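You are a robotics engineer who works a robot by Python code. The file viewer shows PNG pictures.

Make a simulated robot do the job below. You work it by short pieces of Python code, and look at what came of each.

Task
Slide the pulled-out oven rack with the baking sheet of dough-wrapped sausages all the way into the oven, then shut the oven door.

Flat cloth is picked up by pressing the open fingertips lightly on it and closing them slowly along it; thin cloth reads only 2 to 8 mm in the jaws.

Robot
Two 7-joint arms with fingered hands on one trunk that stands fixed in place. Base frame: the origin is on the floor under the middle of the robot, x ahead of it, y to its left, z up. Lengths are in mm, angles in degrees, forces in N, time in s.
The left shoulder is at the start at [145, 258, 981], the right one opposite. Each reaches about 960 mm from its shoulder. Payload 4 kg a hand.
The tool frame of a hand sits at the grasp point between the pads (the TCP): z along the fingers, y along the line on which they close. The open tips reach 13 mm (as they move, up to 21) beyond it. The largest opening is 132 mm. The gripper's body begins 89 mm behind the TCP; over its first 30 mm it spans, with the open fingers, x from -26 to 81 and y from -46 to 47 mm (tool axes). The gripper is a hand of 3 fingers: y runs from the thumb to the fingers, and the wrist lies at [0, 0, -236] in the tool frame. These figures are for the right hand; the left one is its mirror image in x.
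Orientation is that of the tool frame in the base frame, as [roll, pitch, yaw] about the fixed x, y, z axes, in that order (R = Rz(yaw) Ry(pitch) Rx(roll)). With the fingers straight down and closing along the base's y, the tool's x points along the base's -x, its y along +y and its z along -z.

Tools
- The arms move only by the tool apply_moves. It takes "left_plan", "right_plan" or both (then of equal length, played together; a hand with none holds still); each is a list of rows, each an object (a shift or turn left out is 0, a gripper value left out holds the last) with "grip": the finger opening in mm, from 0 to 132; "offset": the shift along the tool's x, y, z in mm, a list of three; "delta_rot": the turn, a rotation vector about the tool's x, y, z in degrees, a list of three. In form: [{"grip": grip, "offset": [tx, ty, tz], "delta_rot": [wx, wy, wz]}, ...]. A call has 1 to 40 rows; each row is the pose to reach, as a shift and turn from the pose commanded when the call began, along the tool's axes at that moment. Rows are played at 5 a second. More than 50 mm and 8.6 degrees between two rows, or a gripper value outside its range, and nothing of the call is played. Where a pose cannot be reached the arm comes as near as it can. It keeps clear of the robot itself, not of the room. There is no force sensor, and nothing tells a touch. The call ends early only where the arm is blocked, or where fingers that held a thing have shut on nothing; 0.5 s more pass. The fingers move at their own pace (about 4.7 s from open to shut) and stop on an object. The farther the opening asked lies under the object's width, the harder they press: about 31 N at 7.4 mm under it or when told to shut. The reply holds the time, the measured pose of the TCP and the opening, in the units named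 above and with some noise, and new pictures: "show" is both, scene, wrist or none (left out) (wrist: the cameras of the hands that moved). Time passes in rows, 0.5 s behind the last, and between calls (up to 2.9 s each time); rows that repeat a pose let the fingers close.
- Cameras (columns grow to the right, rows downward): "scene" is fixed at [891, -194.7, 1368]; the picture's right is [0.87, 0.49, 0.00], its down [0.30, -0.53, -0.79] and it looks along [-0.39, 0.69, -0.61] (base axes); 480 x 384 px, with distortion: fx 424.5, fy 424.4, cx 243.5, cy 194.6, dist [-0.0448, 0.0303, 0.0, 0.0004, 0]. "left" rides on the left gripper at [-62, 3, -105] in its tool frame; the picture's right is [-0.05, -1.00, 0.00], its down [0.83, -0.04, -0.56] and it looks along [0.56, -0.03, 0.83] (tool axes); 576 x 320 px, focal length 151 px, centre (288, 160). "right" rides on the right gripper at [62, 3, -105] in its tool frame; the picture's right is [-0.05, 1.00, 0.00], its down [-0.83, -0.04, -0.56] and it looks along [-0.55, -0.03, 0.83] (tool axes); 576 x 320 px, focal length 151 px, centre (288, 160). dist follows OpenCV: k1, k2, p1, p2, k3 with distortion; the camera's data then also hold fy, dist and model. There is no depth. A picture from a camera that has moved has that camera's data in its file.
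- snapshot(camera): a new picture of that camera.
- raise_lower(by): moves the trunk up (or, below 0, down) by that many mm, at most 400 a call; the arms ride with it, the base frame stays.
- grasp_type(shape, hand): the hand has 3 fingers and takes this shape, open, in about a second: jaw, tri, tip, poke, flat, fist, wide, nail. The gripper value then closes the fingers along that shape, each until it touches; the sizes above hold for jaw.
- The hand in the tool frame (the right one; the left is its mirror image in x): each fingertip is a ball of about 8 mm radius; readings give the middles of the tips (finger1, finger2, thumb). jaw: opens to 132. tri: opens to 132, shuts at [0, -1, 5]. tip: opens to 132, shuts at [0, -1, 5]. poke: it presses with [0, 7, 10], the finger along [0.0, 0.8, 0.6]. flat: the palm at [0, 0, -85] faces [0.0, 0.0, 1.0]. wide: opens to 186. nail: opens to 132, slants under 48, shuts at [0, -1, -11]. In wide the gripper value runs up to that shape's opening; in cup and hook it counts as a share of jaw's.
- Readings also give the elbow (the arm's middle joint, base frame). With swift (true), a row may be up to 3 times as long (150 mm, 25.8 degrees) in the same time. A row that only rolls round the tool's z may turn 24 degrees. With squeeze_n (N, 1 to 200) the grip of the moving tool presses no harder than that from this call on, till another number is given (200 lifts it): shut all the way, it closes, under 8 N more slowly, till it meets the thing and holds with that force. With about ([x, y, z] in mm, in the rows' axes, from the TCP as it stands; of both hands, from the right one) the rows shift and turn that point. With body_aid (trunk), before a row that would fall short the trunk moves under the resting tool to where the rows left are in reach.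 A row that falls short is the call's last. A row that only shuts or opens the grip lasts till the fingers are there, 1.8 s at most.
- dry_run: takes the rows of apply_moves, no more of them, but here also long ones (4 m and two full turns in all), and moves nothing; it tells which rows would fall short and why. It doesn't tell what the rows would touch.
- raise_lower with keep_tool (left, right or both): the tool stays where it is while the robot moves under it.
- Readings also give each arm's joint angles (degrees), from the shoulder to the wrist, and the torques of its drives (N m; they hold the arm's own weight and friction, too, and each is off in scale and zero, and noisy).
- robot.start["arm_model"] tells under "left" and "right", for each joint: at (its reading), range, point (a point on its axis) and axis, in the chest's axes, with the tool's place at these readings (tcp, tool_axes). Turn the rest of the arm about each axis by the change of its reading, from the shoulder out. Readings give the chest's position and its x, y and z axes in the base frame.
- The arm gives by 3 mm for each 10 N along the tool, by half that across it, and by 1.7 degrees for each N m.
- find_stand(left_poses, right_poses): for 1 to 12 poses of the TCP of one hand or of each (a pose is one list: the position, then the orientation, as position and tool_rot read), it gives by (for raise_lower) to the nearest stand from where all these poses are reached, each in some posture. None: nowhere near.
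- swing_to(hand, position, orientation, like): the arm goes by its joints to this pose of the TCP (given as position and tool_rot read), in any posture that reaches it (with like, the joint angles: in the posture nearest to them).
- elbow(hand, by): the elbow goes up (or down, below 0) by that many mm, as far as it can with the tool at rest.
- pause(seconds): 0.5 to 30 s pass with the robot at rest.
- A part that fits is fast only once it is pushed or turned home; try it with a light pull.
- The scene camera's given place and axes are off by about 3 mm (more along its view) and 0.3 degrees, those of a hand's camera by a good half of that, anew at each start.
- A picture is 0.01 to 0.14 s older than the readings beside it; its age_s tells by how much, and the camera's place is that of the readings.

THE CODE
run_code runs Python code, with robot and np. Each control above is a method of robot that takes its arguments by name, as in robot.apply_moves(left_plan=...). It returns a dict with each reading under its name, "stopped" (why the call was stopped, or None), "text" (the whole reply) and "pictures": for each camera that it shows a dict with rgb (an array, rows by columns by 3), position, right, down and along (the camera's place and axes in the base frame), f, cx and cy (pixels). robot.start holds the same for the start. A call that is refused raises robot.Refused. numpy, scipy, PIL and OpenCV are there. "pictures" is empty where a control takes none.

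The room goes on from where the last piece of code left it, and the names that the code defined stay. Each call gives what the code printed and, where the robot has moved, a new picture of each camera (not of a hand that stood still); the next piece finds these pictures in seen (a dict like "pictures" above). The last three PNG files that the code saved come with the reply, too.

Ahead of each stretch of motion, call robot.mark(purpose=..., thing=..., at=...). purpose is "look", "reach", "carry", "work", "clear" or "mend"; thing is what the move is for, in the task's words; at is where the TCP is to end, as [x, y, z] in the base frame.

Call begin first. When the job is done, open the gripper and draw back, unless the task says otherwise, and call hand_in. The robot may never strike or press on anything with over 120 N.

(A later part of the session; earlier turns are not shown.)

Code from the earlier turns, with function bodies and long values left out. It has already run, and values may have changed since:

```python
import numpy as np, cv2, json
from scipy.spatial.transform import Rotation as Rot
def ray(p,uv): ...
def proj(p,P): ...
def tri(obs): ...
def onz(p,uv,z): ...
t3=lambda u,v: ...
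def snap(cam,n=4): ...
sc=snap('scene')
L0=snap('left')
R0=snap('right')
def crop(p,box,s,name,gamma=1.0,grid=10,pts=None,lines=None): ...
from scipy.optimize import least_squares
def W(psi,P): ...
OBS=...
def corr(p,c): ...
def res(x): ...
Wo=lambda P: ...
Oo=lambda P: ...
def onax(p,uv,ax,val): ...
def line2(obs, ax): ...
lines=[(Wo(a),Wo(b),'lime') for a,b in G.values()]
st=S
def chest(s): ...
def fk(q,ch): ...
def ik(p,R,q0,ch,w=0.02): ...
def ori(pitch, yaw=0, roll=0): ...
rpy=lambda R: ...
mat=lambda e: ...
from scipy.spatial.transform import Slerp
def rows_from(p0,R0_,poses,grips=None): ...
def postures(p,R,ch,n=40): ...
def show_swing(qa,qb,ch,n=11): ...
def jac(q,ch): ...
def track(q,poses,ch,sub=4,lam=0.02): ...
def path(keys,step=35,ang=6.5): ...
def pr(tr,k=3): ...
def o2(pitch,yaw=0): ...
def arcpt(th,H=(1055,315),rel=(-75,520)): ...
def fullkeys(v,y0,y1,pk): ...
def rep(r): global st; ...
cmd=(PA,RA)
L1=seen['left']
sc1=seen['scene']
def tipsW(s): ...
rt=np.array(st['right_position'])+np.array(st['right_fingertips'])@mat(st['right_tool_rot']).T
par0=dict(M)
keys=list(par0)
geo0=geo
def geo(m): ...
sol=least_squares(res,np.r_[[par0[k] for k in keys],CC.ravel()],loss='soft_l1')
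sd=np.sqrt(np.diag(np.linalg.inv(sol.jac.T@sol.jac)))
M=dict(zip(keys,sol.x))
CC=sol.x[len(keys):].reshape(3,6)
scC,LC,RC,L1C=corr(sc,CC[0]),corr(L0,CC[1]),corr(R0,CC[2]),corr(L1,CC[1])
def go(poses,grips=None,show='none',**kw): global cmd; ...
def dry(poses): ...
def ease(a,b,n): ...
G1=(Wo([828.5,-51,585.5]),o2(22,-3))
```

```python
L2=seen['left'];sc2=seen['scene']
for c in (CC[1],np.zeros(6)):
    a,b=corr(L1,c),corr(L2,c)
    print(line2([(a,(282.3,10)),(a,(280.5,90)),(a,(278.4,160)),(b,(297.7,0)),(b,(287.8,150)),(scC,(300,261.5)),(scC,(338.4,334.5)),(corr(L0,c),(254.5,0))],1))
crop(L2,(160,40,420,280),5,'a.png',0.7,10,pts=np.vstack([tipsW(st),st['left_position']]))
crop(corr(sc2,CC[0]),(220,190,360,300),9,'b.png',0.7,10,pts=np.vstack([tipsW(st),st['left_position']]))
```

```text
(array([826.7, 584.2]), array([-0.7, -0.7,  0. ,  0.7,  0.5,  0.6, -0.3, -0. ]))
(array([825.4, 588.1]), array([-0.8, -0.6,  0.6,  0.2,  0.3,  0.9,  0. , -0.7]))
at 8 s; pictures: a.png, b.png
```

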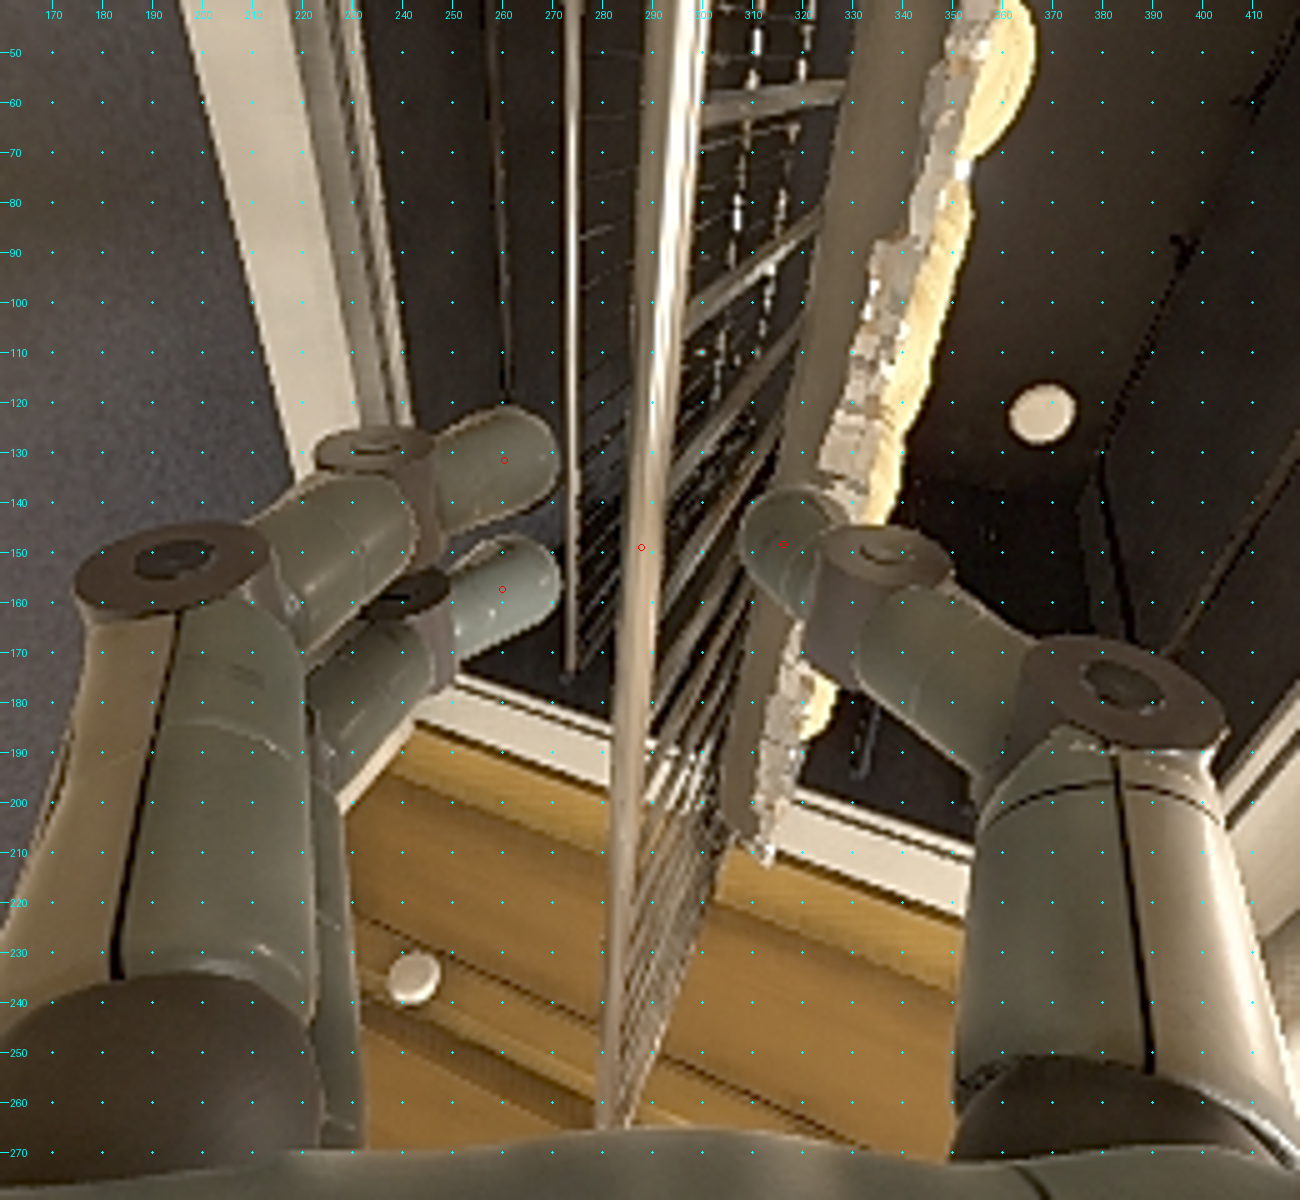

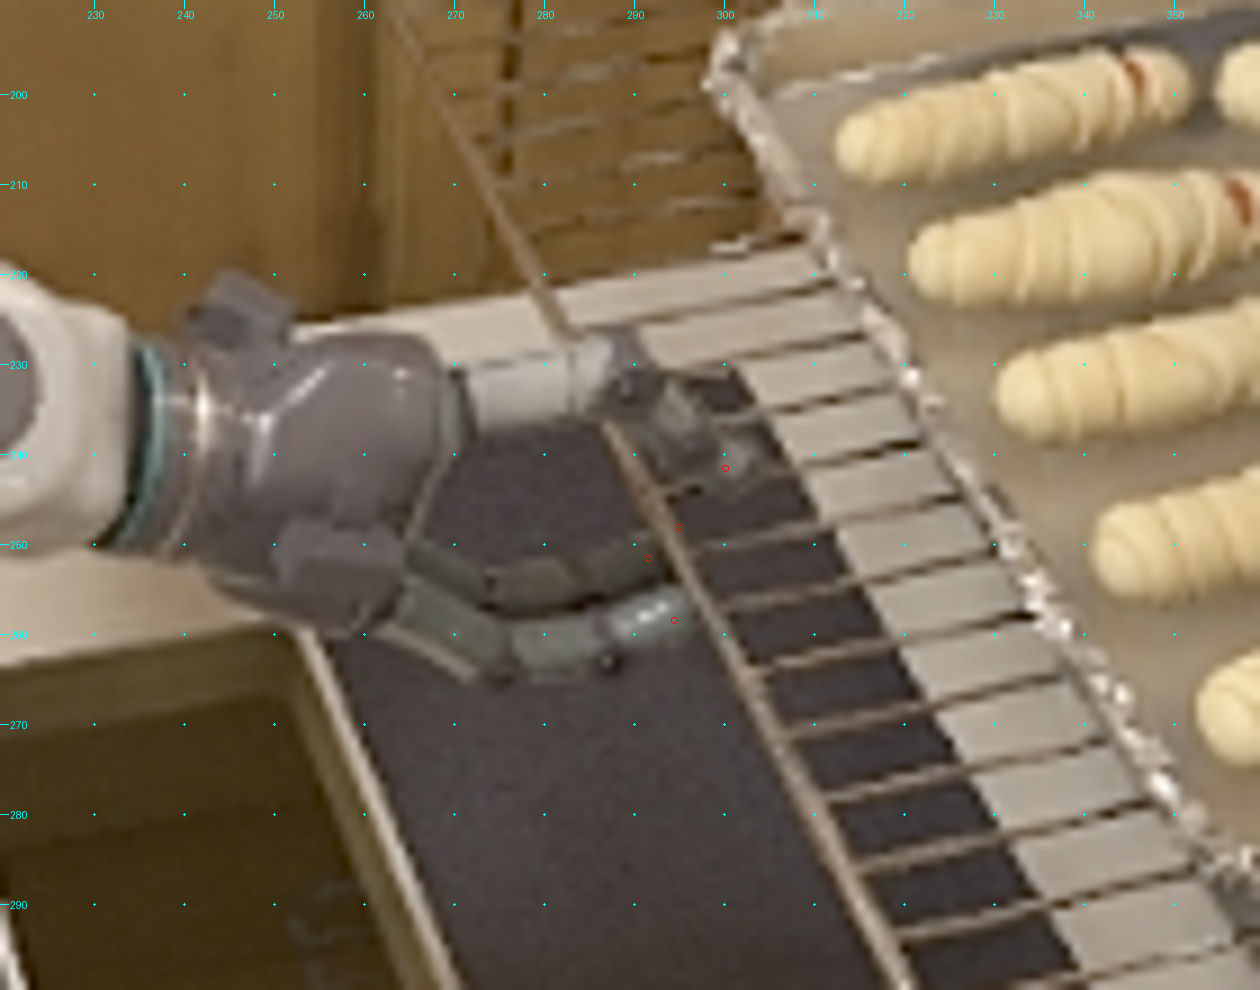

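```python
G2=(G1[0]-7.5*G1[1][:,2],G1[1])
robot.mark(purpose='reach',thing='oven rack',at=G2[0].tolist())
r=go(ease(cmd,G2,2)+[G2],[20,12,0])
```

```text
stopped None t 10.0 tcp [823.4 -49.7 589.3] pitch/yaw/roll [22.  -2.9 -0.1] grip 10.9
 q [32.0, 74.8, -56.5, 109.0, -23.4, -71.3, -55.4] tau [6.33, 16.02, 7.38, 2.63, -0.98, -0.68, -0.13] el [535.4 282.8 870.7]
 tips [[-12.3, 10.2, 3.6], [13.1, 10.0, 4.0], [-0.5, -7.8, 0.5]] chest [114.7, 2.4, 995.6] R el [486.9, -260.2, 1011.4] [559.0, 83.9, 930.4]
 cmd [821.6 -50.6 588.3] err [1.9 0.9 1. ]
at 10 s; pictures: scene, left
```

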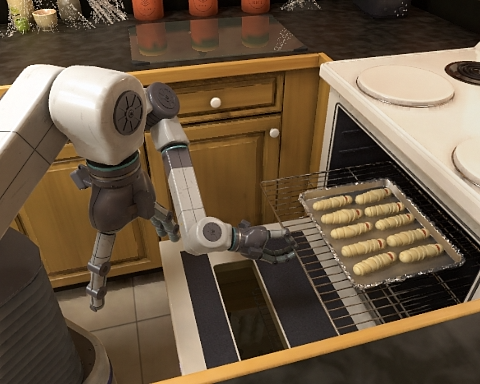

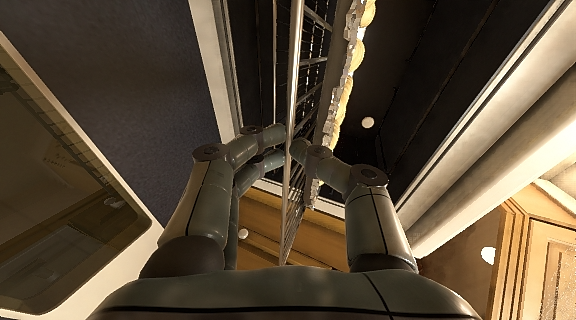

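```python
L3=seen['left']
end=(G2[0]+Wo([262,0,0]),G2[1])
robot.mark(purpose='work',thing='oven rack',at=end[0].tolist())
r=go(ease(cmd,(G2[0]+Wo([65,0,0]),G2[1]),7),show='wrist')
L4=r['pictures']['left']
crop(L3,(200,80,400,220),6,'a.png',0.7,10)
crop(L4,(200,80,400,220),6,'b.png',0.7,10)
```

```text
stopped None t 11.8 tcp [885.4 -50.3 589.3] pitch/yaw/roll [22.  -2.9 -0.1] grip 10.8
 q [36.0, 72.3, -54.5, 99.3, -21.3, -62.7, -58.4] tau [8.77, 16.76, 9.2, 0.71, -0.54, -0.49, -0.11] el [537.  270.3 857.9]
 tips [[-12.3, 10.2, 3.6], [13.1, 10.0, 4.0], [-0.5, -7.8, 0.5]] chest [114.3, 2.0, 995.7] R el [487.0, -257.1, 1009.9] [558.8, 83.5, 930.6]
 cmd [886.6 -50.6 588.3] err [-1.1  0.3  1. ]
at 12 s; pictures: scene, left, a.png, b.png
```

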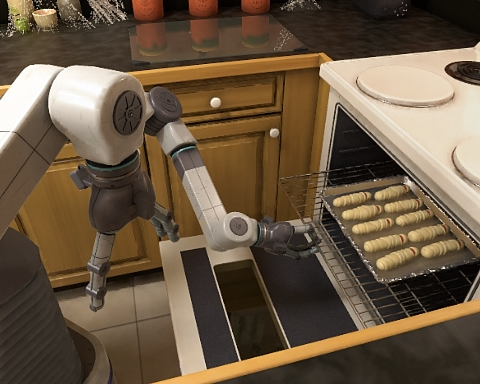

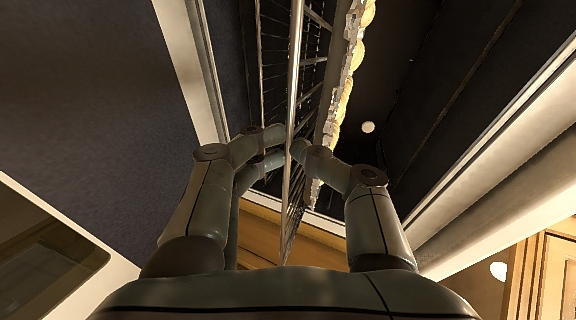

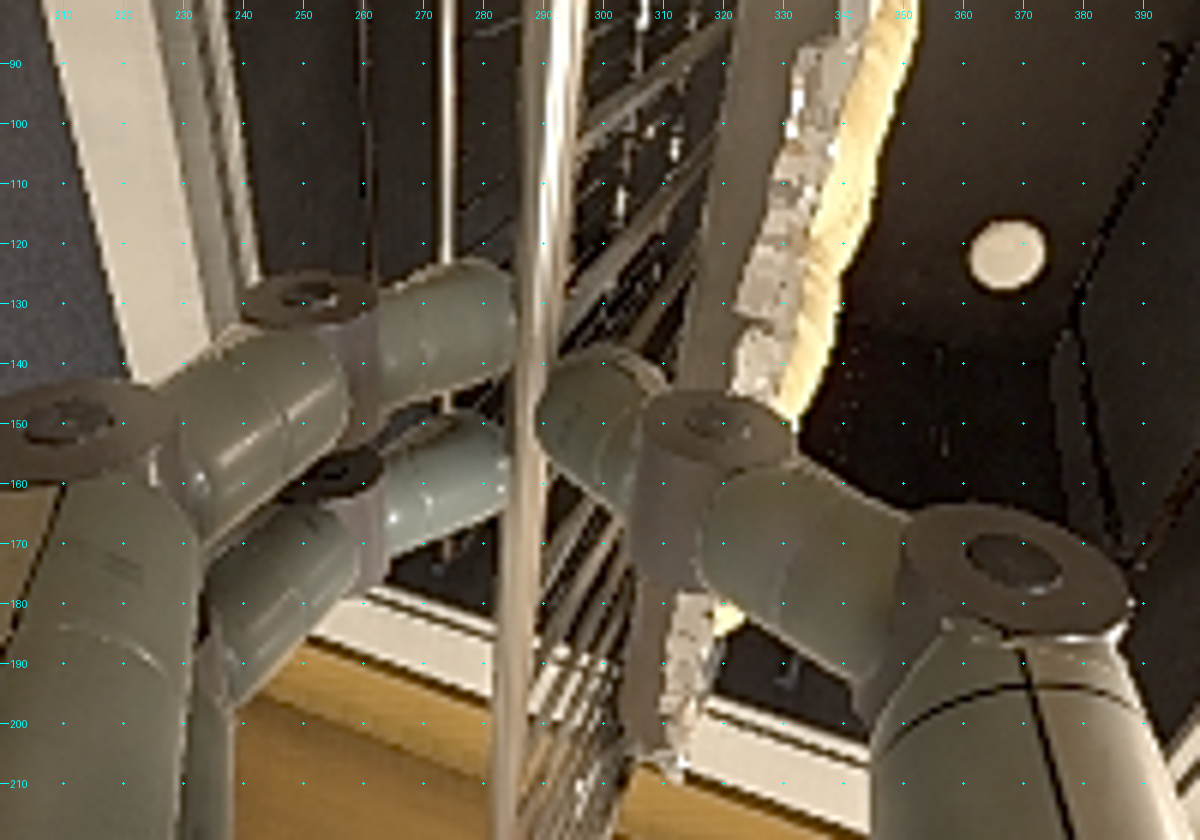

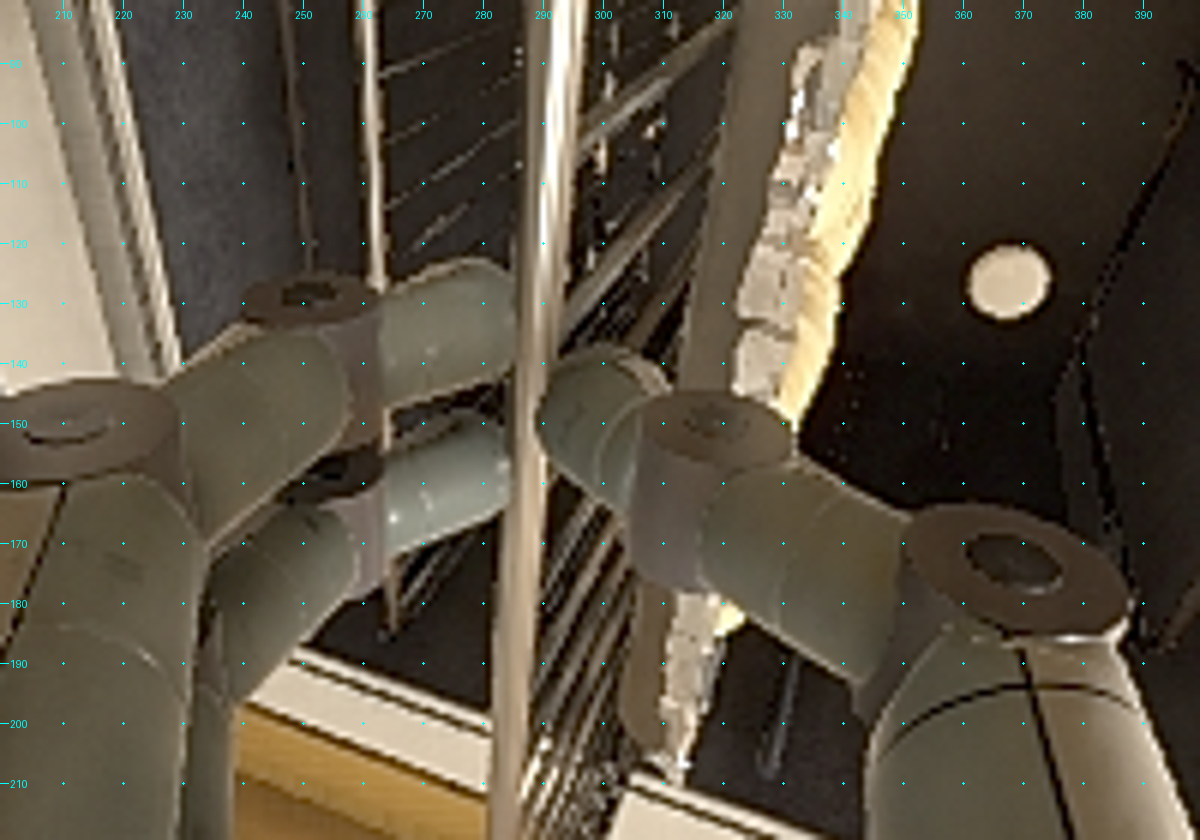

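```python
c=CC[1]
print(line2([(corr(L1,c),(277,40)),(corr(L3,c),(274.3,100)),(corr(L4,c),(261,100)),(scC,(408,315))],1))
def wrench(s,ref=None):
    q=np.array(s['left_joint angles']);J=jac(q,chest(s))[3];tau=np.array(s['left_joint torques'])
    if ref is not None:tau=tau-np.array(ref['left_joint torques'])
    return Oo(np.linalg.lstsq(J[:3].T,tau,rcond=None)[0])
r=go(ease(cmd,(G2[0]+Wo([257,0,0]),G2[1]),14));s_a=r
```

```text
(array([1087.6,  443.1]), array([ 1.1, -1.3,  0.2, -0.1]))
stopped None t 15.0 tcp [1078.3  -50.7  588.2] pitch/yaw/roll [21.9 -2.7  0. ] grip 9.7
 q [57.3, 54.0, -53.5, 54.4, -20.5, -33.4, -70.4] tau [12.56, 13.31, 6.27, 0.48, 0.12, 0.33, -0.06] el [565.  168.4 808.2]
 tips [[-12.4, 8.9, 3.9], [13.1, 10.0, 4.0], [-0.3, -8.8, 2.1]] chest [114.0, 0.7, 996.9] R el [482.8, -258.1, 1010.3] [558.5, 83.2, 930.8]
 cmd [1078.6  -50.6  588.3] err [-0.3 -0.1 -0.1]
at 15 s; pictures: scene, left
```

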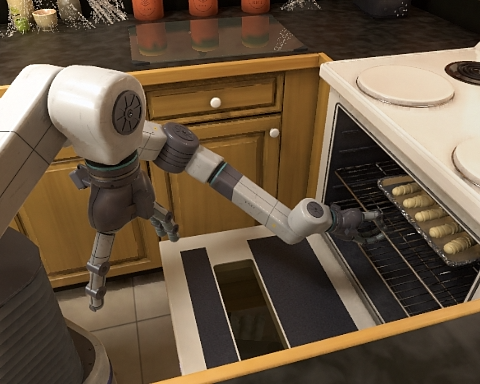

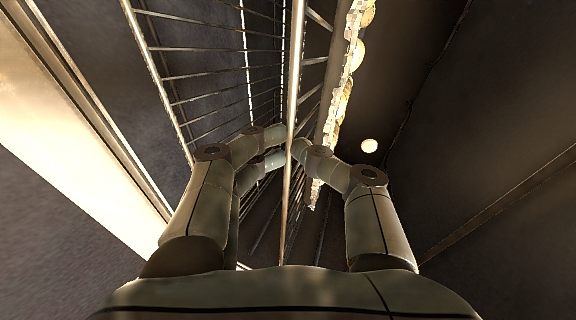

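```python
L5=seen['left'];sc5=seen['scene']
tg=(G2[0]+Wo([269,0,0]),G2[1])
robot.mark(purpose='work',thing='oven rack',at=tg[0].tolist())
r=go(ease(cmd,tg,3),show='both');print(wrench(r,s_a))
L6=r['pictures']['left'];sc6=r['pictures']['scene']
def wire_cols(p,rows=(10,40,70),lo=110,hi=200):
    g=p['rgb'].astype(float).mean(2)
    return [(lo+int(np.argmax(cv2.blur(g[y:y+1,lo:hi],(5,1))[0])),y) for y in rows]
for p in(L5,L6):print(wire_cols(p))
crop(L5,(100,0,400,220),5,'a.png',0.7,10)
crop(L6,(100,0,400,220),5,'b.png',0.7,10)
```

```text
stopped None t 16.0 tcp [1084.7  -50.1  587.5] pitch/yaw/roll [22.1 -3.  -0.1] grip 10.8
 q [58.5, 52.9, -53.7, 51.8, -20.6, -31.8, -70.9] tau [16.88, 15.8, 8.76, -1.11, 0.04, 0.38, -0.12] el [565.8 159.1 806.7]
 tips [[-12.3, 9.6, 3.8], [13.1, 10.0, 4.0], [0.3, -7.5, 1.1]] chest [113.7, 0.7, 997.3] R el [485.0, -259.0, 1006.2] [557.6, 83.5, 930.9]
 cmd [1090.6  -50.6  588.3] err [-5.9  0.5 -0.8]
[16.2 -2.7 -1.3]
[(128, 10), (141, 40), (153, 70)]
[(119, 10), (133, 40), (147, 70)]
at 16 s; pictures: scene, left, a.png, b.png
```

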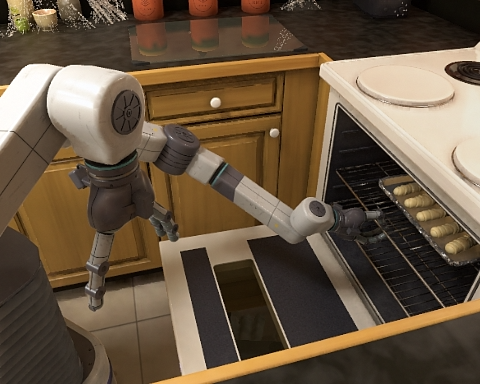

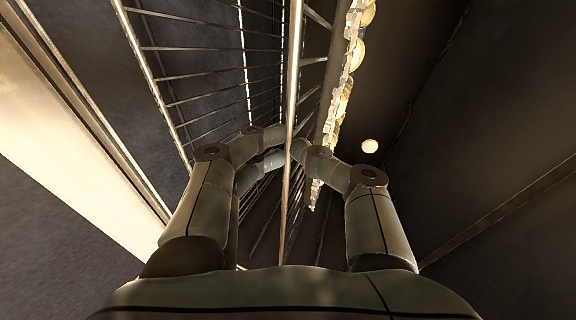

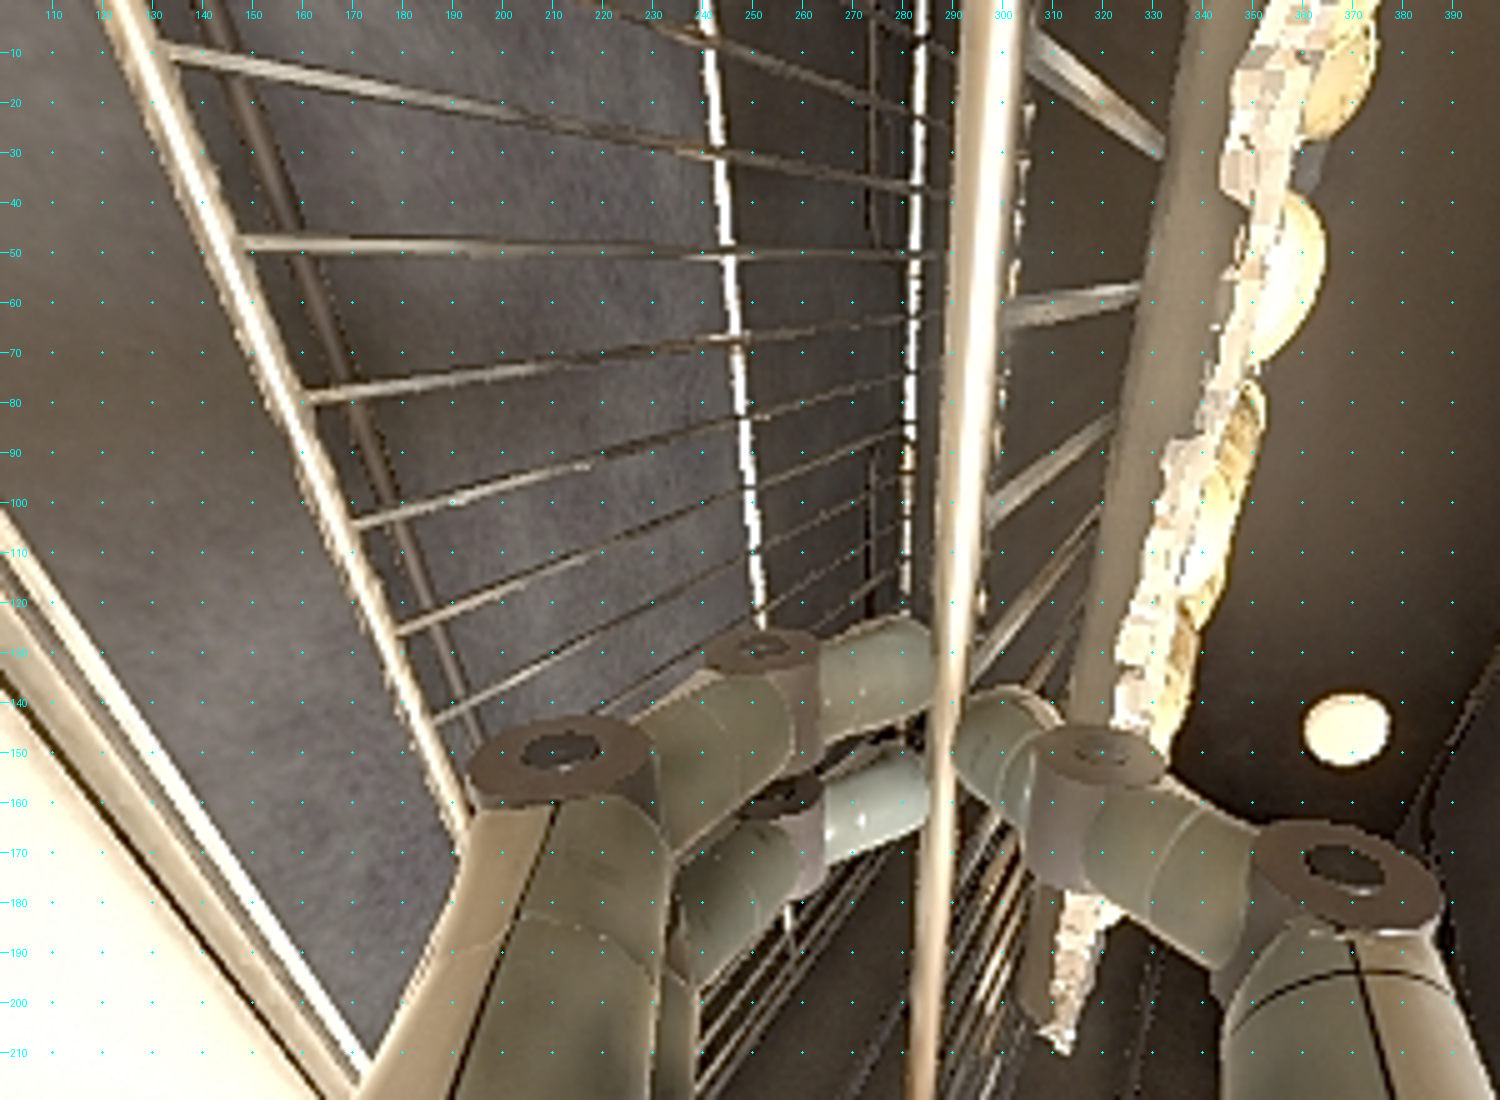

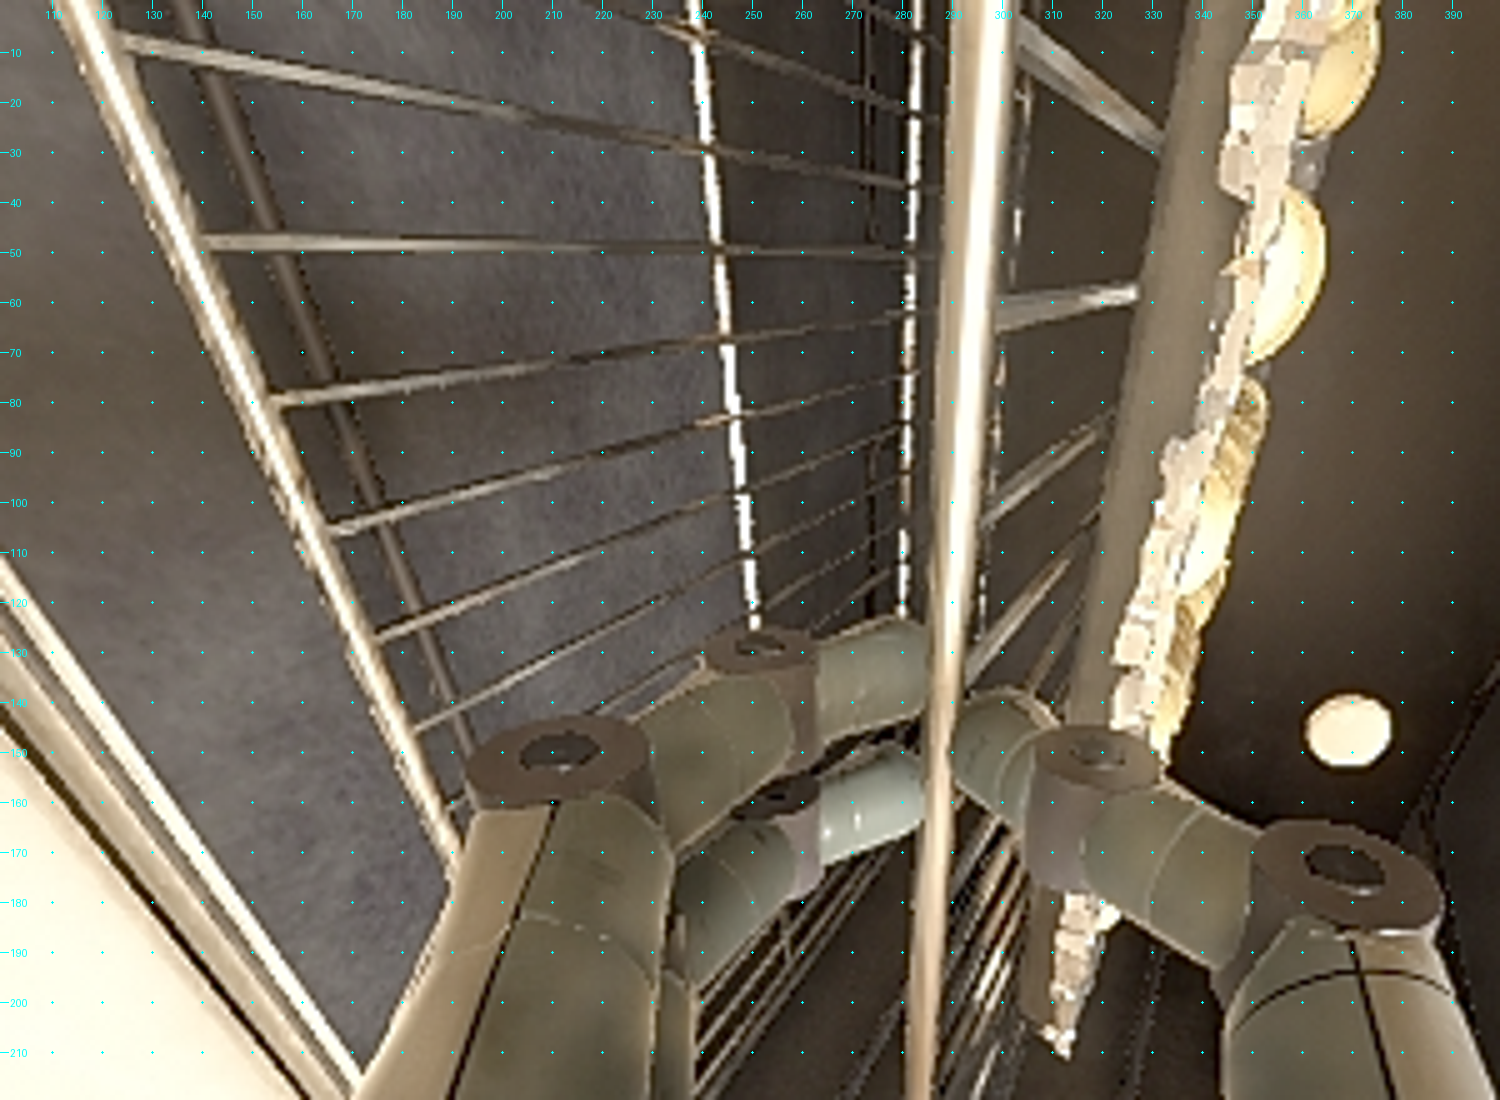

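```python
from scipy.interpolate import PchipInterpolator
def spline(K,step=36,ang=6.5,ramp=3):
    # K: rows of u,v,z,pitch,yaw
    K=np.array(K,float);d=np.maximum(np.linalg.norm(np.diff(K[:,:3],axis=0),axis=1)/step,np.linalg.norm(np.diff(K[:,3:],axis=0),axis=1)/ang)
    s=np.r_[0,np.cumsum(d)];f=PchipInterpolator(s,K)
    n=int(np.ceil(s[-1]))+ramp
    w=np.minimum(1,np.minimum(np.arange(1,n+1),np.arange(n,0,-1))/(ramp+1));t=np.cumsum(w)/w.sum()*s[-1]
    return [(Wo(k[:3]),o2(k[3],k[4])) for k in f(t)]
ch=chest(st);qn=np.array(st['left_joint angles'])
for K in([[1084,-50.6,588.3,22,-3],[980,-51,588,20,-3],[700,-45,490,12,-8],[520,-10,435,6,-24],[452,20,390,4,-33],[445,30,300,0,-35]],):
    ps=spline(K);print(len(ps));dry(ps);pr(track(qn,ps,ch),1)
```

```text
25
every row is in reach
0 [ 57.  53. -54.  53. -22. -33. -70.] 0 el [563. 162. 805.] wr [856. -38. 676.] tcp [1075.  -51.  588.]
1 [ 54.  55. -53.  58. -22. -36. -69.] 0 el [559. 179. 807.] wr [838. -38. 675.] tcp [1057.  -51.  588.]
2 [ 50.  58. -53.  66. -22. -41. -67.] 0 el [554. 200. 812.] wr [811. -39. 673.] tcp [1031.  -51.  588.]
3 [ 46.  62. -52.  75. -23. -46. -64.] 0 el [547. 222. 820.] wr [775. -39. 670.] tcp [996. -51. 588.]
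4 [ 42.  64. -52.  82. -24. -51. -61.] 0 el [542. 239. 827.] wr [740. -38. 666.] tcp [962. -51. 587.]
5 [ 38.  66. -52.  87. -27. -56. -58.] 0 el [537. 252. 831.] wr [705. -38. 658.] tcp [928. -51. 582.]
6 [ 35.  67. -53.  91. -30. -60. -55.] 0 el [531. 260. 832.] wr [671. -36. 645.] tcp [895. -50. 573.]
7 [ 32.  67. -54.  94. -33. -64. -53.] 0 el [525. 265. 829.] wr [637. -33. 629.] tcp [862. -50. 560.]
8 [ 29.  66. -56.  96. -37. -68. -50.] 0 el [518. 269. 823.] wr [603. -30. 611.] tcp [829. -49. 546.]
9 [ 27.  65. -57.  96. -41. -71. -48.] 0 el [510. 271. 814.] wr [569. -26. 592.] tcp [797. -48. 531.]
10 [ 25.  63. -59.  97. -45. -75. -46.] 0 el [502. 272. 804.] wr [536. -22. 572.] tcp [764. -47. 515.]
11 [ 23.  61. -61.  96. -48. -78. -44.] 0 el [492. 272. 793.] wr [503. -17. 554.] tcp [731. -46. 501.]
12 [ 21.  59. -63.  96. -52. -81. -42.] 0 el [482. 272. 783.] wr [469. -12. 538.] tcp [698. -45. 489.]
13 [ 19.  57. -65.  95. -56. -84. -41.] 0 el [472. 274. 775.] wr [436.  -2. 523.] tcp [665. -42. 480.]
14 [ 17.  56. -67.  95. -61. -86. -39.] 0 el [463. 277. 769.] wr [403.  13. 509.] tcp [631. -37. 470.]
15 [ 16.  55. -69.  93. -66. -88. -36.] 0 el [454. 280. 765.] wr [372.  33. 495.] tcp [597. -30. 461.]
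16 [ 14.  54. -72.  91. -71. -90. -34.] 0 el [445. 282. 760.] wr [343.  55. 481.] tcp [564. -22. 452.]
17 [ 13.  52. -74.  88. -76. -91. -31.] 0 el [435. 283. 754.] wr [316.  77. 465.] tcp [533. -14. 440.]
18 [ 12.  50. -77.  83. -80. -93. -29.] 0 el [423. 282. 746.] wr [290. 101. 447.] tcp [501.  -4. 427.]
19 [ 11.  48. -79.  77. -84. -94. -25.] 0 el [410. 280. 737.] wr [265. 131. 426.] tcp [468.  11. 409.]
20 [ 11.  44. -81.  70. -87. -95. -22.] 0 el [396. 272. 725.] wr [254. 150. 401.] tcp [452.  21. 388.]
21 [ 11.  39. -81.  59. -88. -96. -17.] 0 el [378. 255. 706.] wr [252. 159. 367.] tcp [448.  26. 358.]
22 [ 12.  33. -81.  48. -89. -96. -12.] 0 el [357. 233. 687.] wr [252. 164. 336.] tcp [446.  29. 331.]
23 [ 13.  28. -81.  38. -89. -97.  -8.] 0 el [338. 212. 673.] wr [251. 165. 312.] tcp [445.  30. 311.]
24 [ 14.  24. -81.  31. -89. -97.  -5.] 0 el [326. 197. 665.] wr [251. 166. 300.] tcp [445.  30. 300.]
at 16 s; pictures: scene
```

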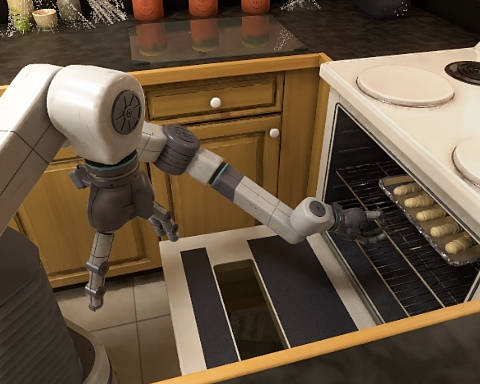

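```python
rel=(Wo([1084,-50.6,588.3]),G2[1])
robot.mark(purpose='clear',thing='oven rack',at=rel[0].tolist())
r=go([rel],[40])
if r['left_gripper_width']<25: r=go([rel],[40])
robot.mark(purpose='reach',thing='oven door',at=ps[-1][0].tolist())
r=go(ps,[40]*len(ps))
```

```text
stopped None t 16.7 tcp [1084.8  -50.   587.3] pitch/yaw/roll [22.  -2.8 -0.2] grip 14.2
 q [58.1, 53.4, -53.6, 52.9, -20.2, -32.5, -71.0] tau [13.73, 14.22, 7.5, 0.25, -0.26, 0.05, -0.07] el [568.5 165.5 807.5]
 tips [[-12.3, 12.2, 3.8], [12.0, 12.2, 3.9], [-0.8, -11.5, 1.3]] chest [114.7, 2.0, 996.6] R el [485.0, -259.0, 1006.2] [559.7, 84.4, 930.8]
 cmd [1084.   -50.6  588.3] err [ 0.8  0.6 -1. ]
stopped None t 17.4 tcp [1084.8  -49.9  587.1] pitch/yaw/roll [22.  -2.8 -0.2] grip 39.7
 q [58.2, 53.4, -53.6, 52.9, -20.3, -32.5, -71.0] tau [13.83, 15.29, 7.78, 0.93, -0.35, -0.04, -0.13] el [564.9 165.1 807. ]
 tips [[-12.3, 28.4, 5.5], [12.4, 26.2, 4.8], [-0.3, -28.8, 3.4]] chest [114.7, 2.1, 996.6] R el [487.1, -261.2, 1007.9] [558.8, 84.5, 932.5]
 cmd [1084.   -50.6  588.3] err [ 0.8  0.7 -1.2]
stopped None t 22.9 tcp [445.   28.1 301.8] pitch/yaw/roll [ -0.1 -35.2  -0.1] grip 39.9
 q [13.9, 25.5, -81.7, 33.4, -88.6, -97.3, -6.5] tau [-4.82, 6.5, -0.63, -0.28, 0.02, -0.74, -0.14] el [327.5 201.9 669. ]
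 tips [[-12.3, 28.4, 5.5], [12.4, 27.9, 5.1], [-0.3, -28.8, 3.4]] chest [113.0, 0.6, 997.1] R el [486.1, -260.4, 1009.2] [559.1, 84.3, 932.3]
 cmd [445.  30. 300.] err [-0.  -1.9  1.8]
at 23 s; pictures: scene, left
```

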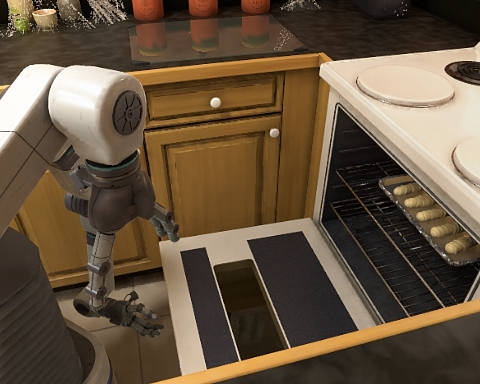

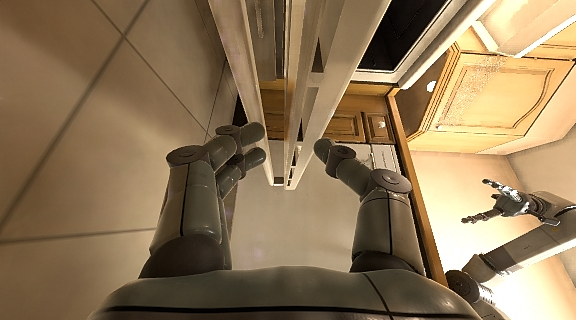

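```python
L7=seen['left'];sc7=seen['scene']
crop(L7,(190,0,410,210),7,'a.png',0.7,10)
crop(L7,(255,140,320,200),20,'b.png',0.8,5)
crop(sc7,(280,90,480,345),5,'c.png',0.6,10)
```

```text
at 23 s; pictures: a.png, b.png, c.png
```

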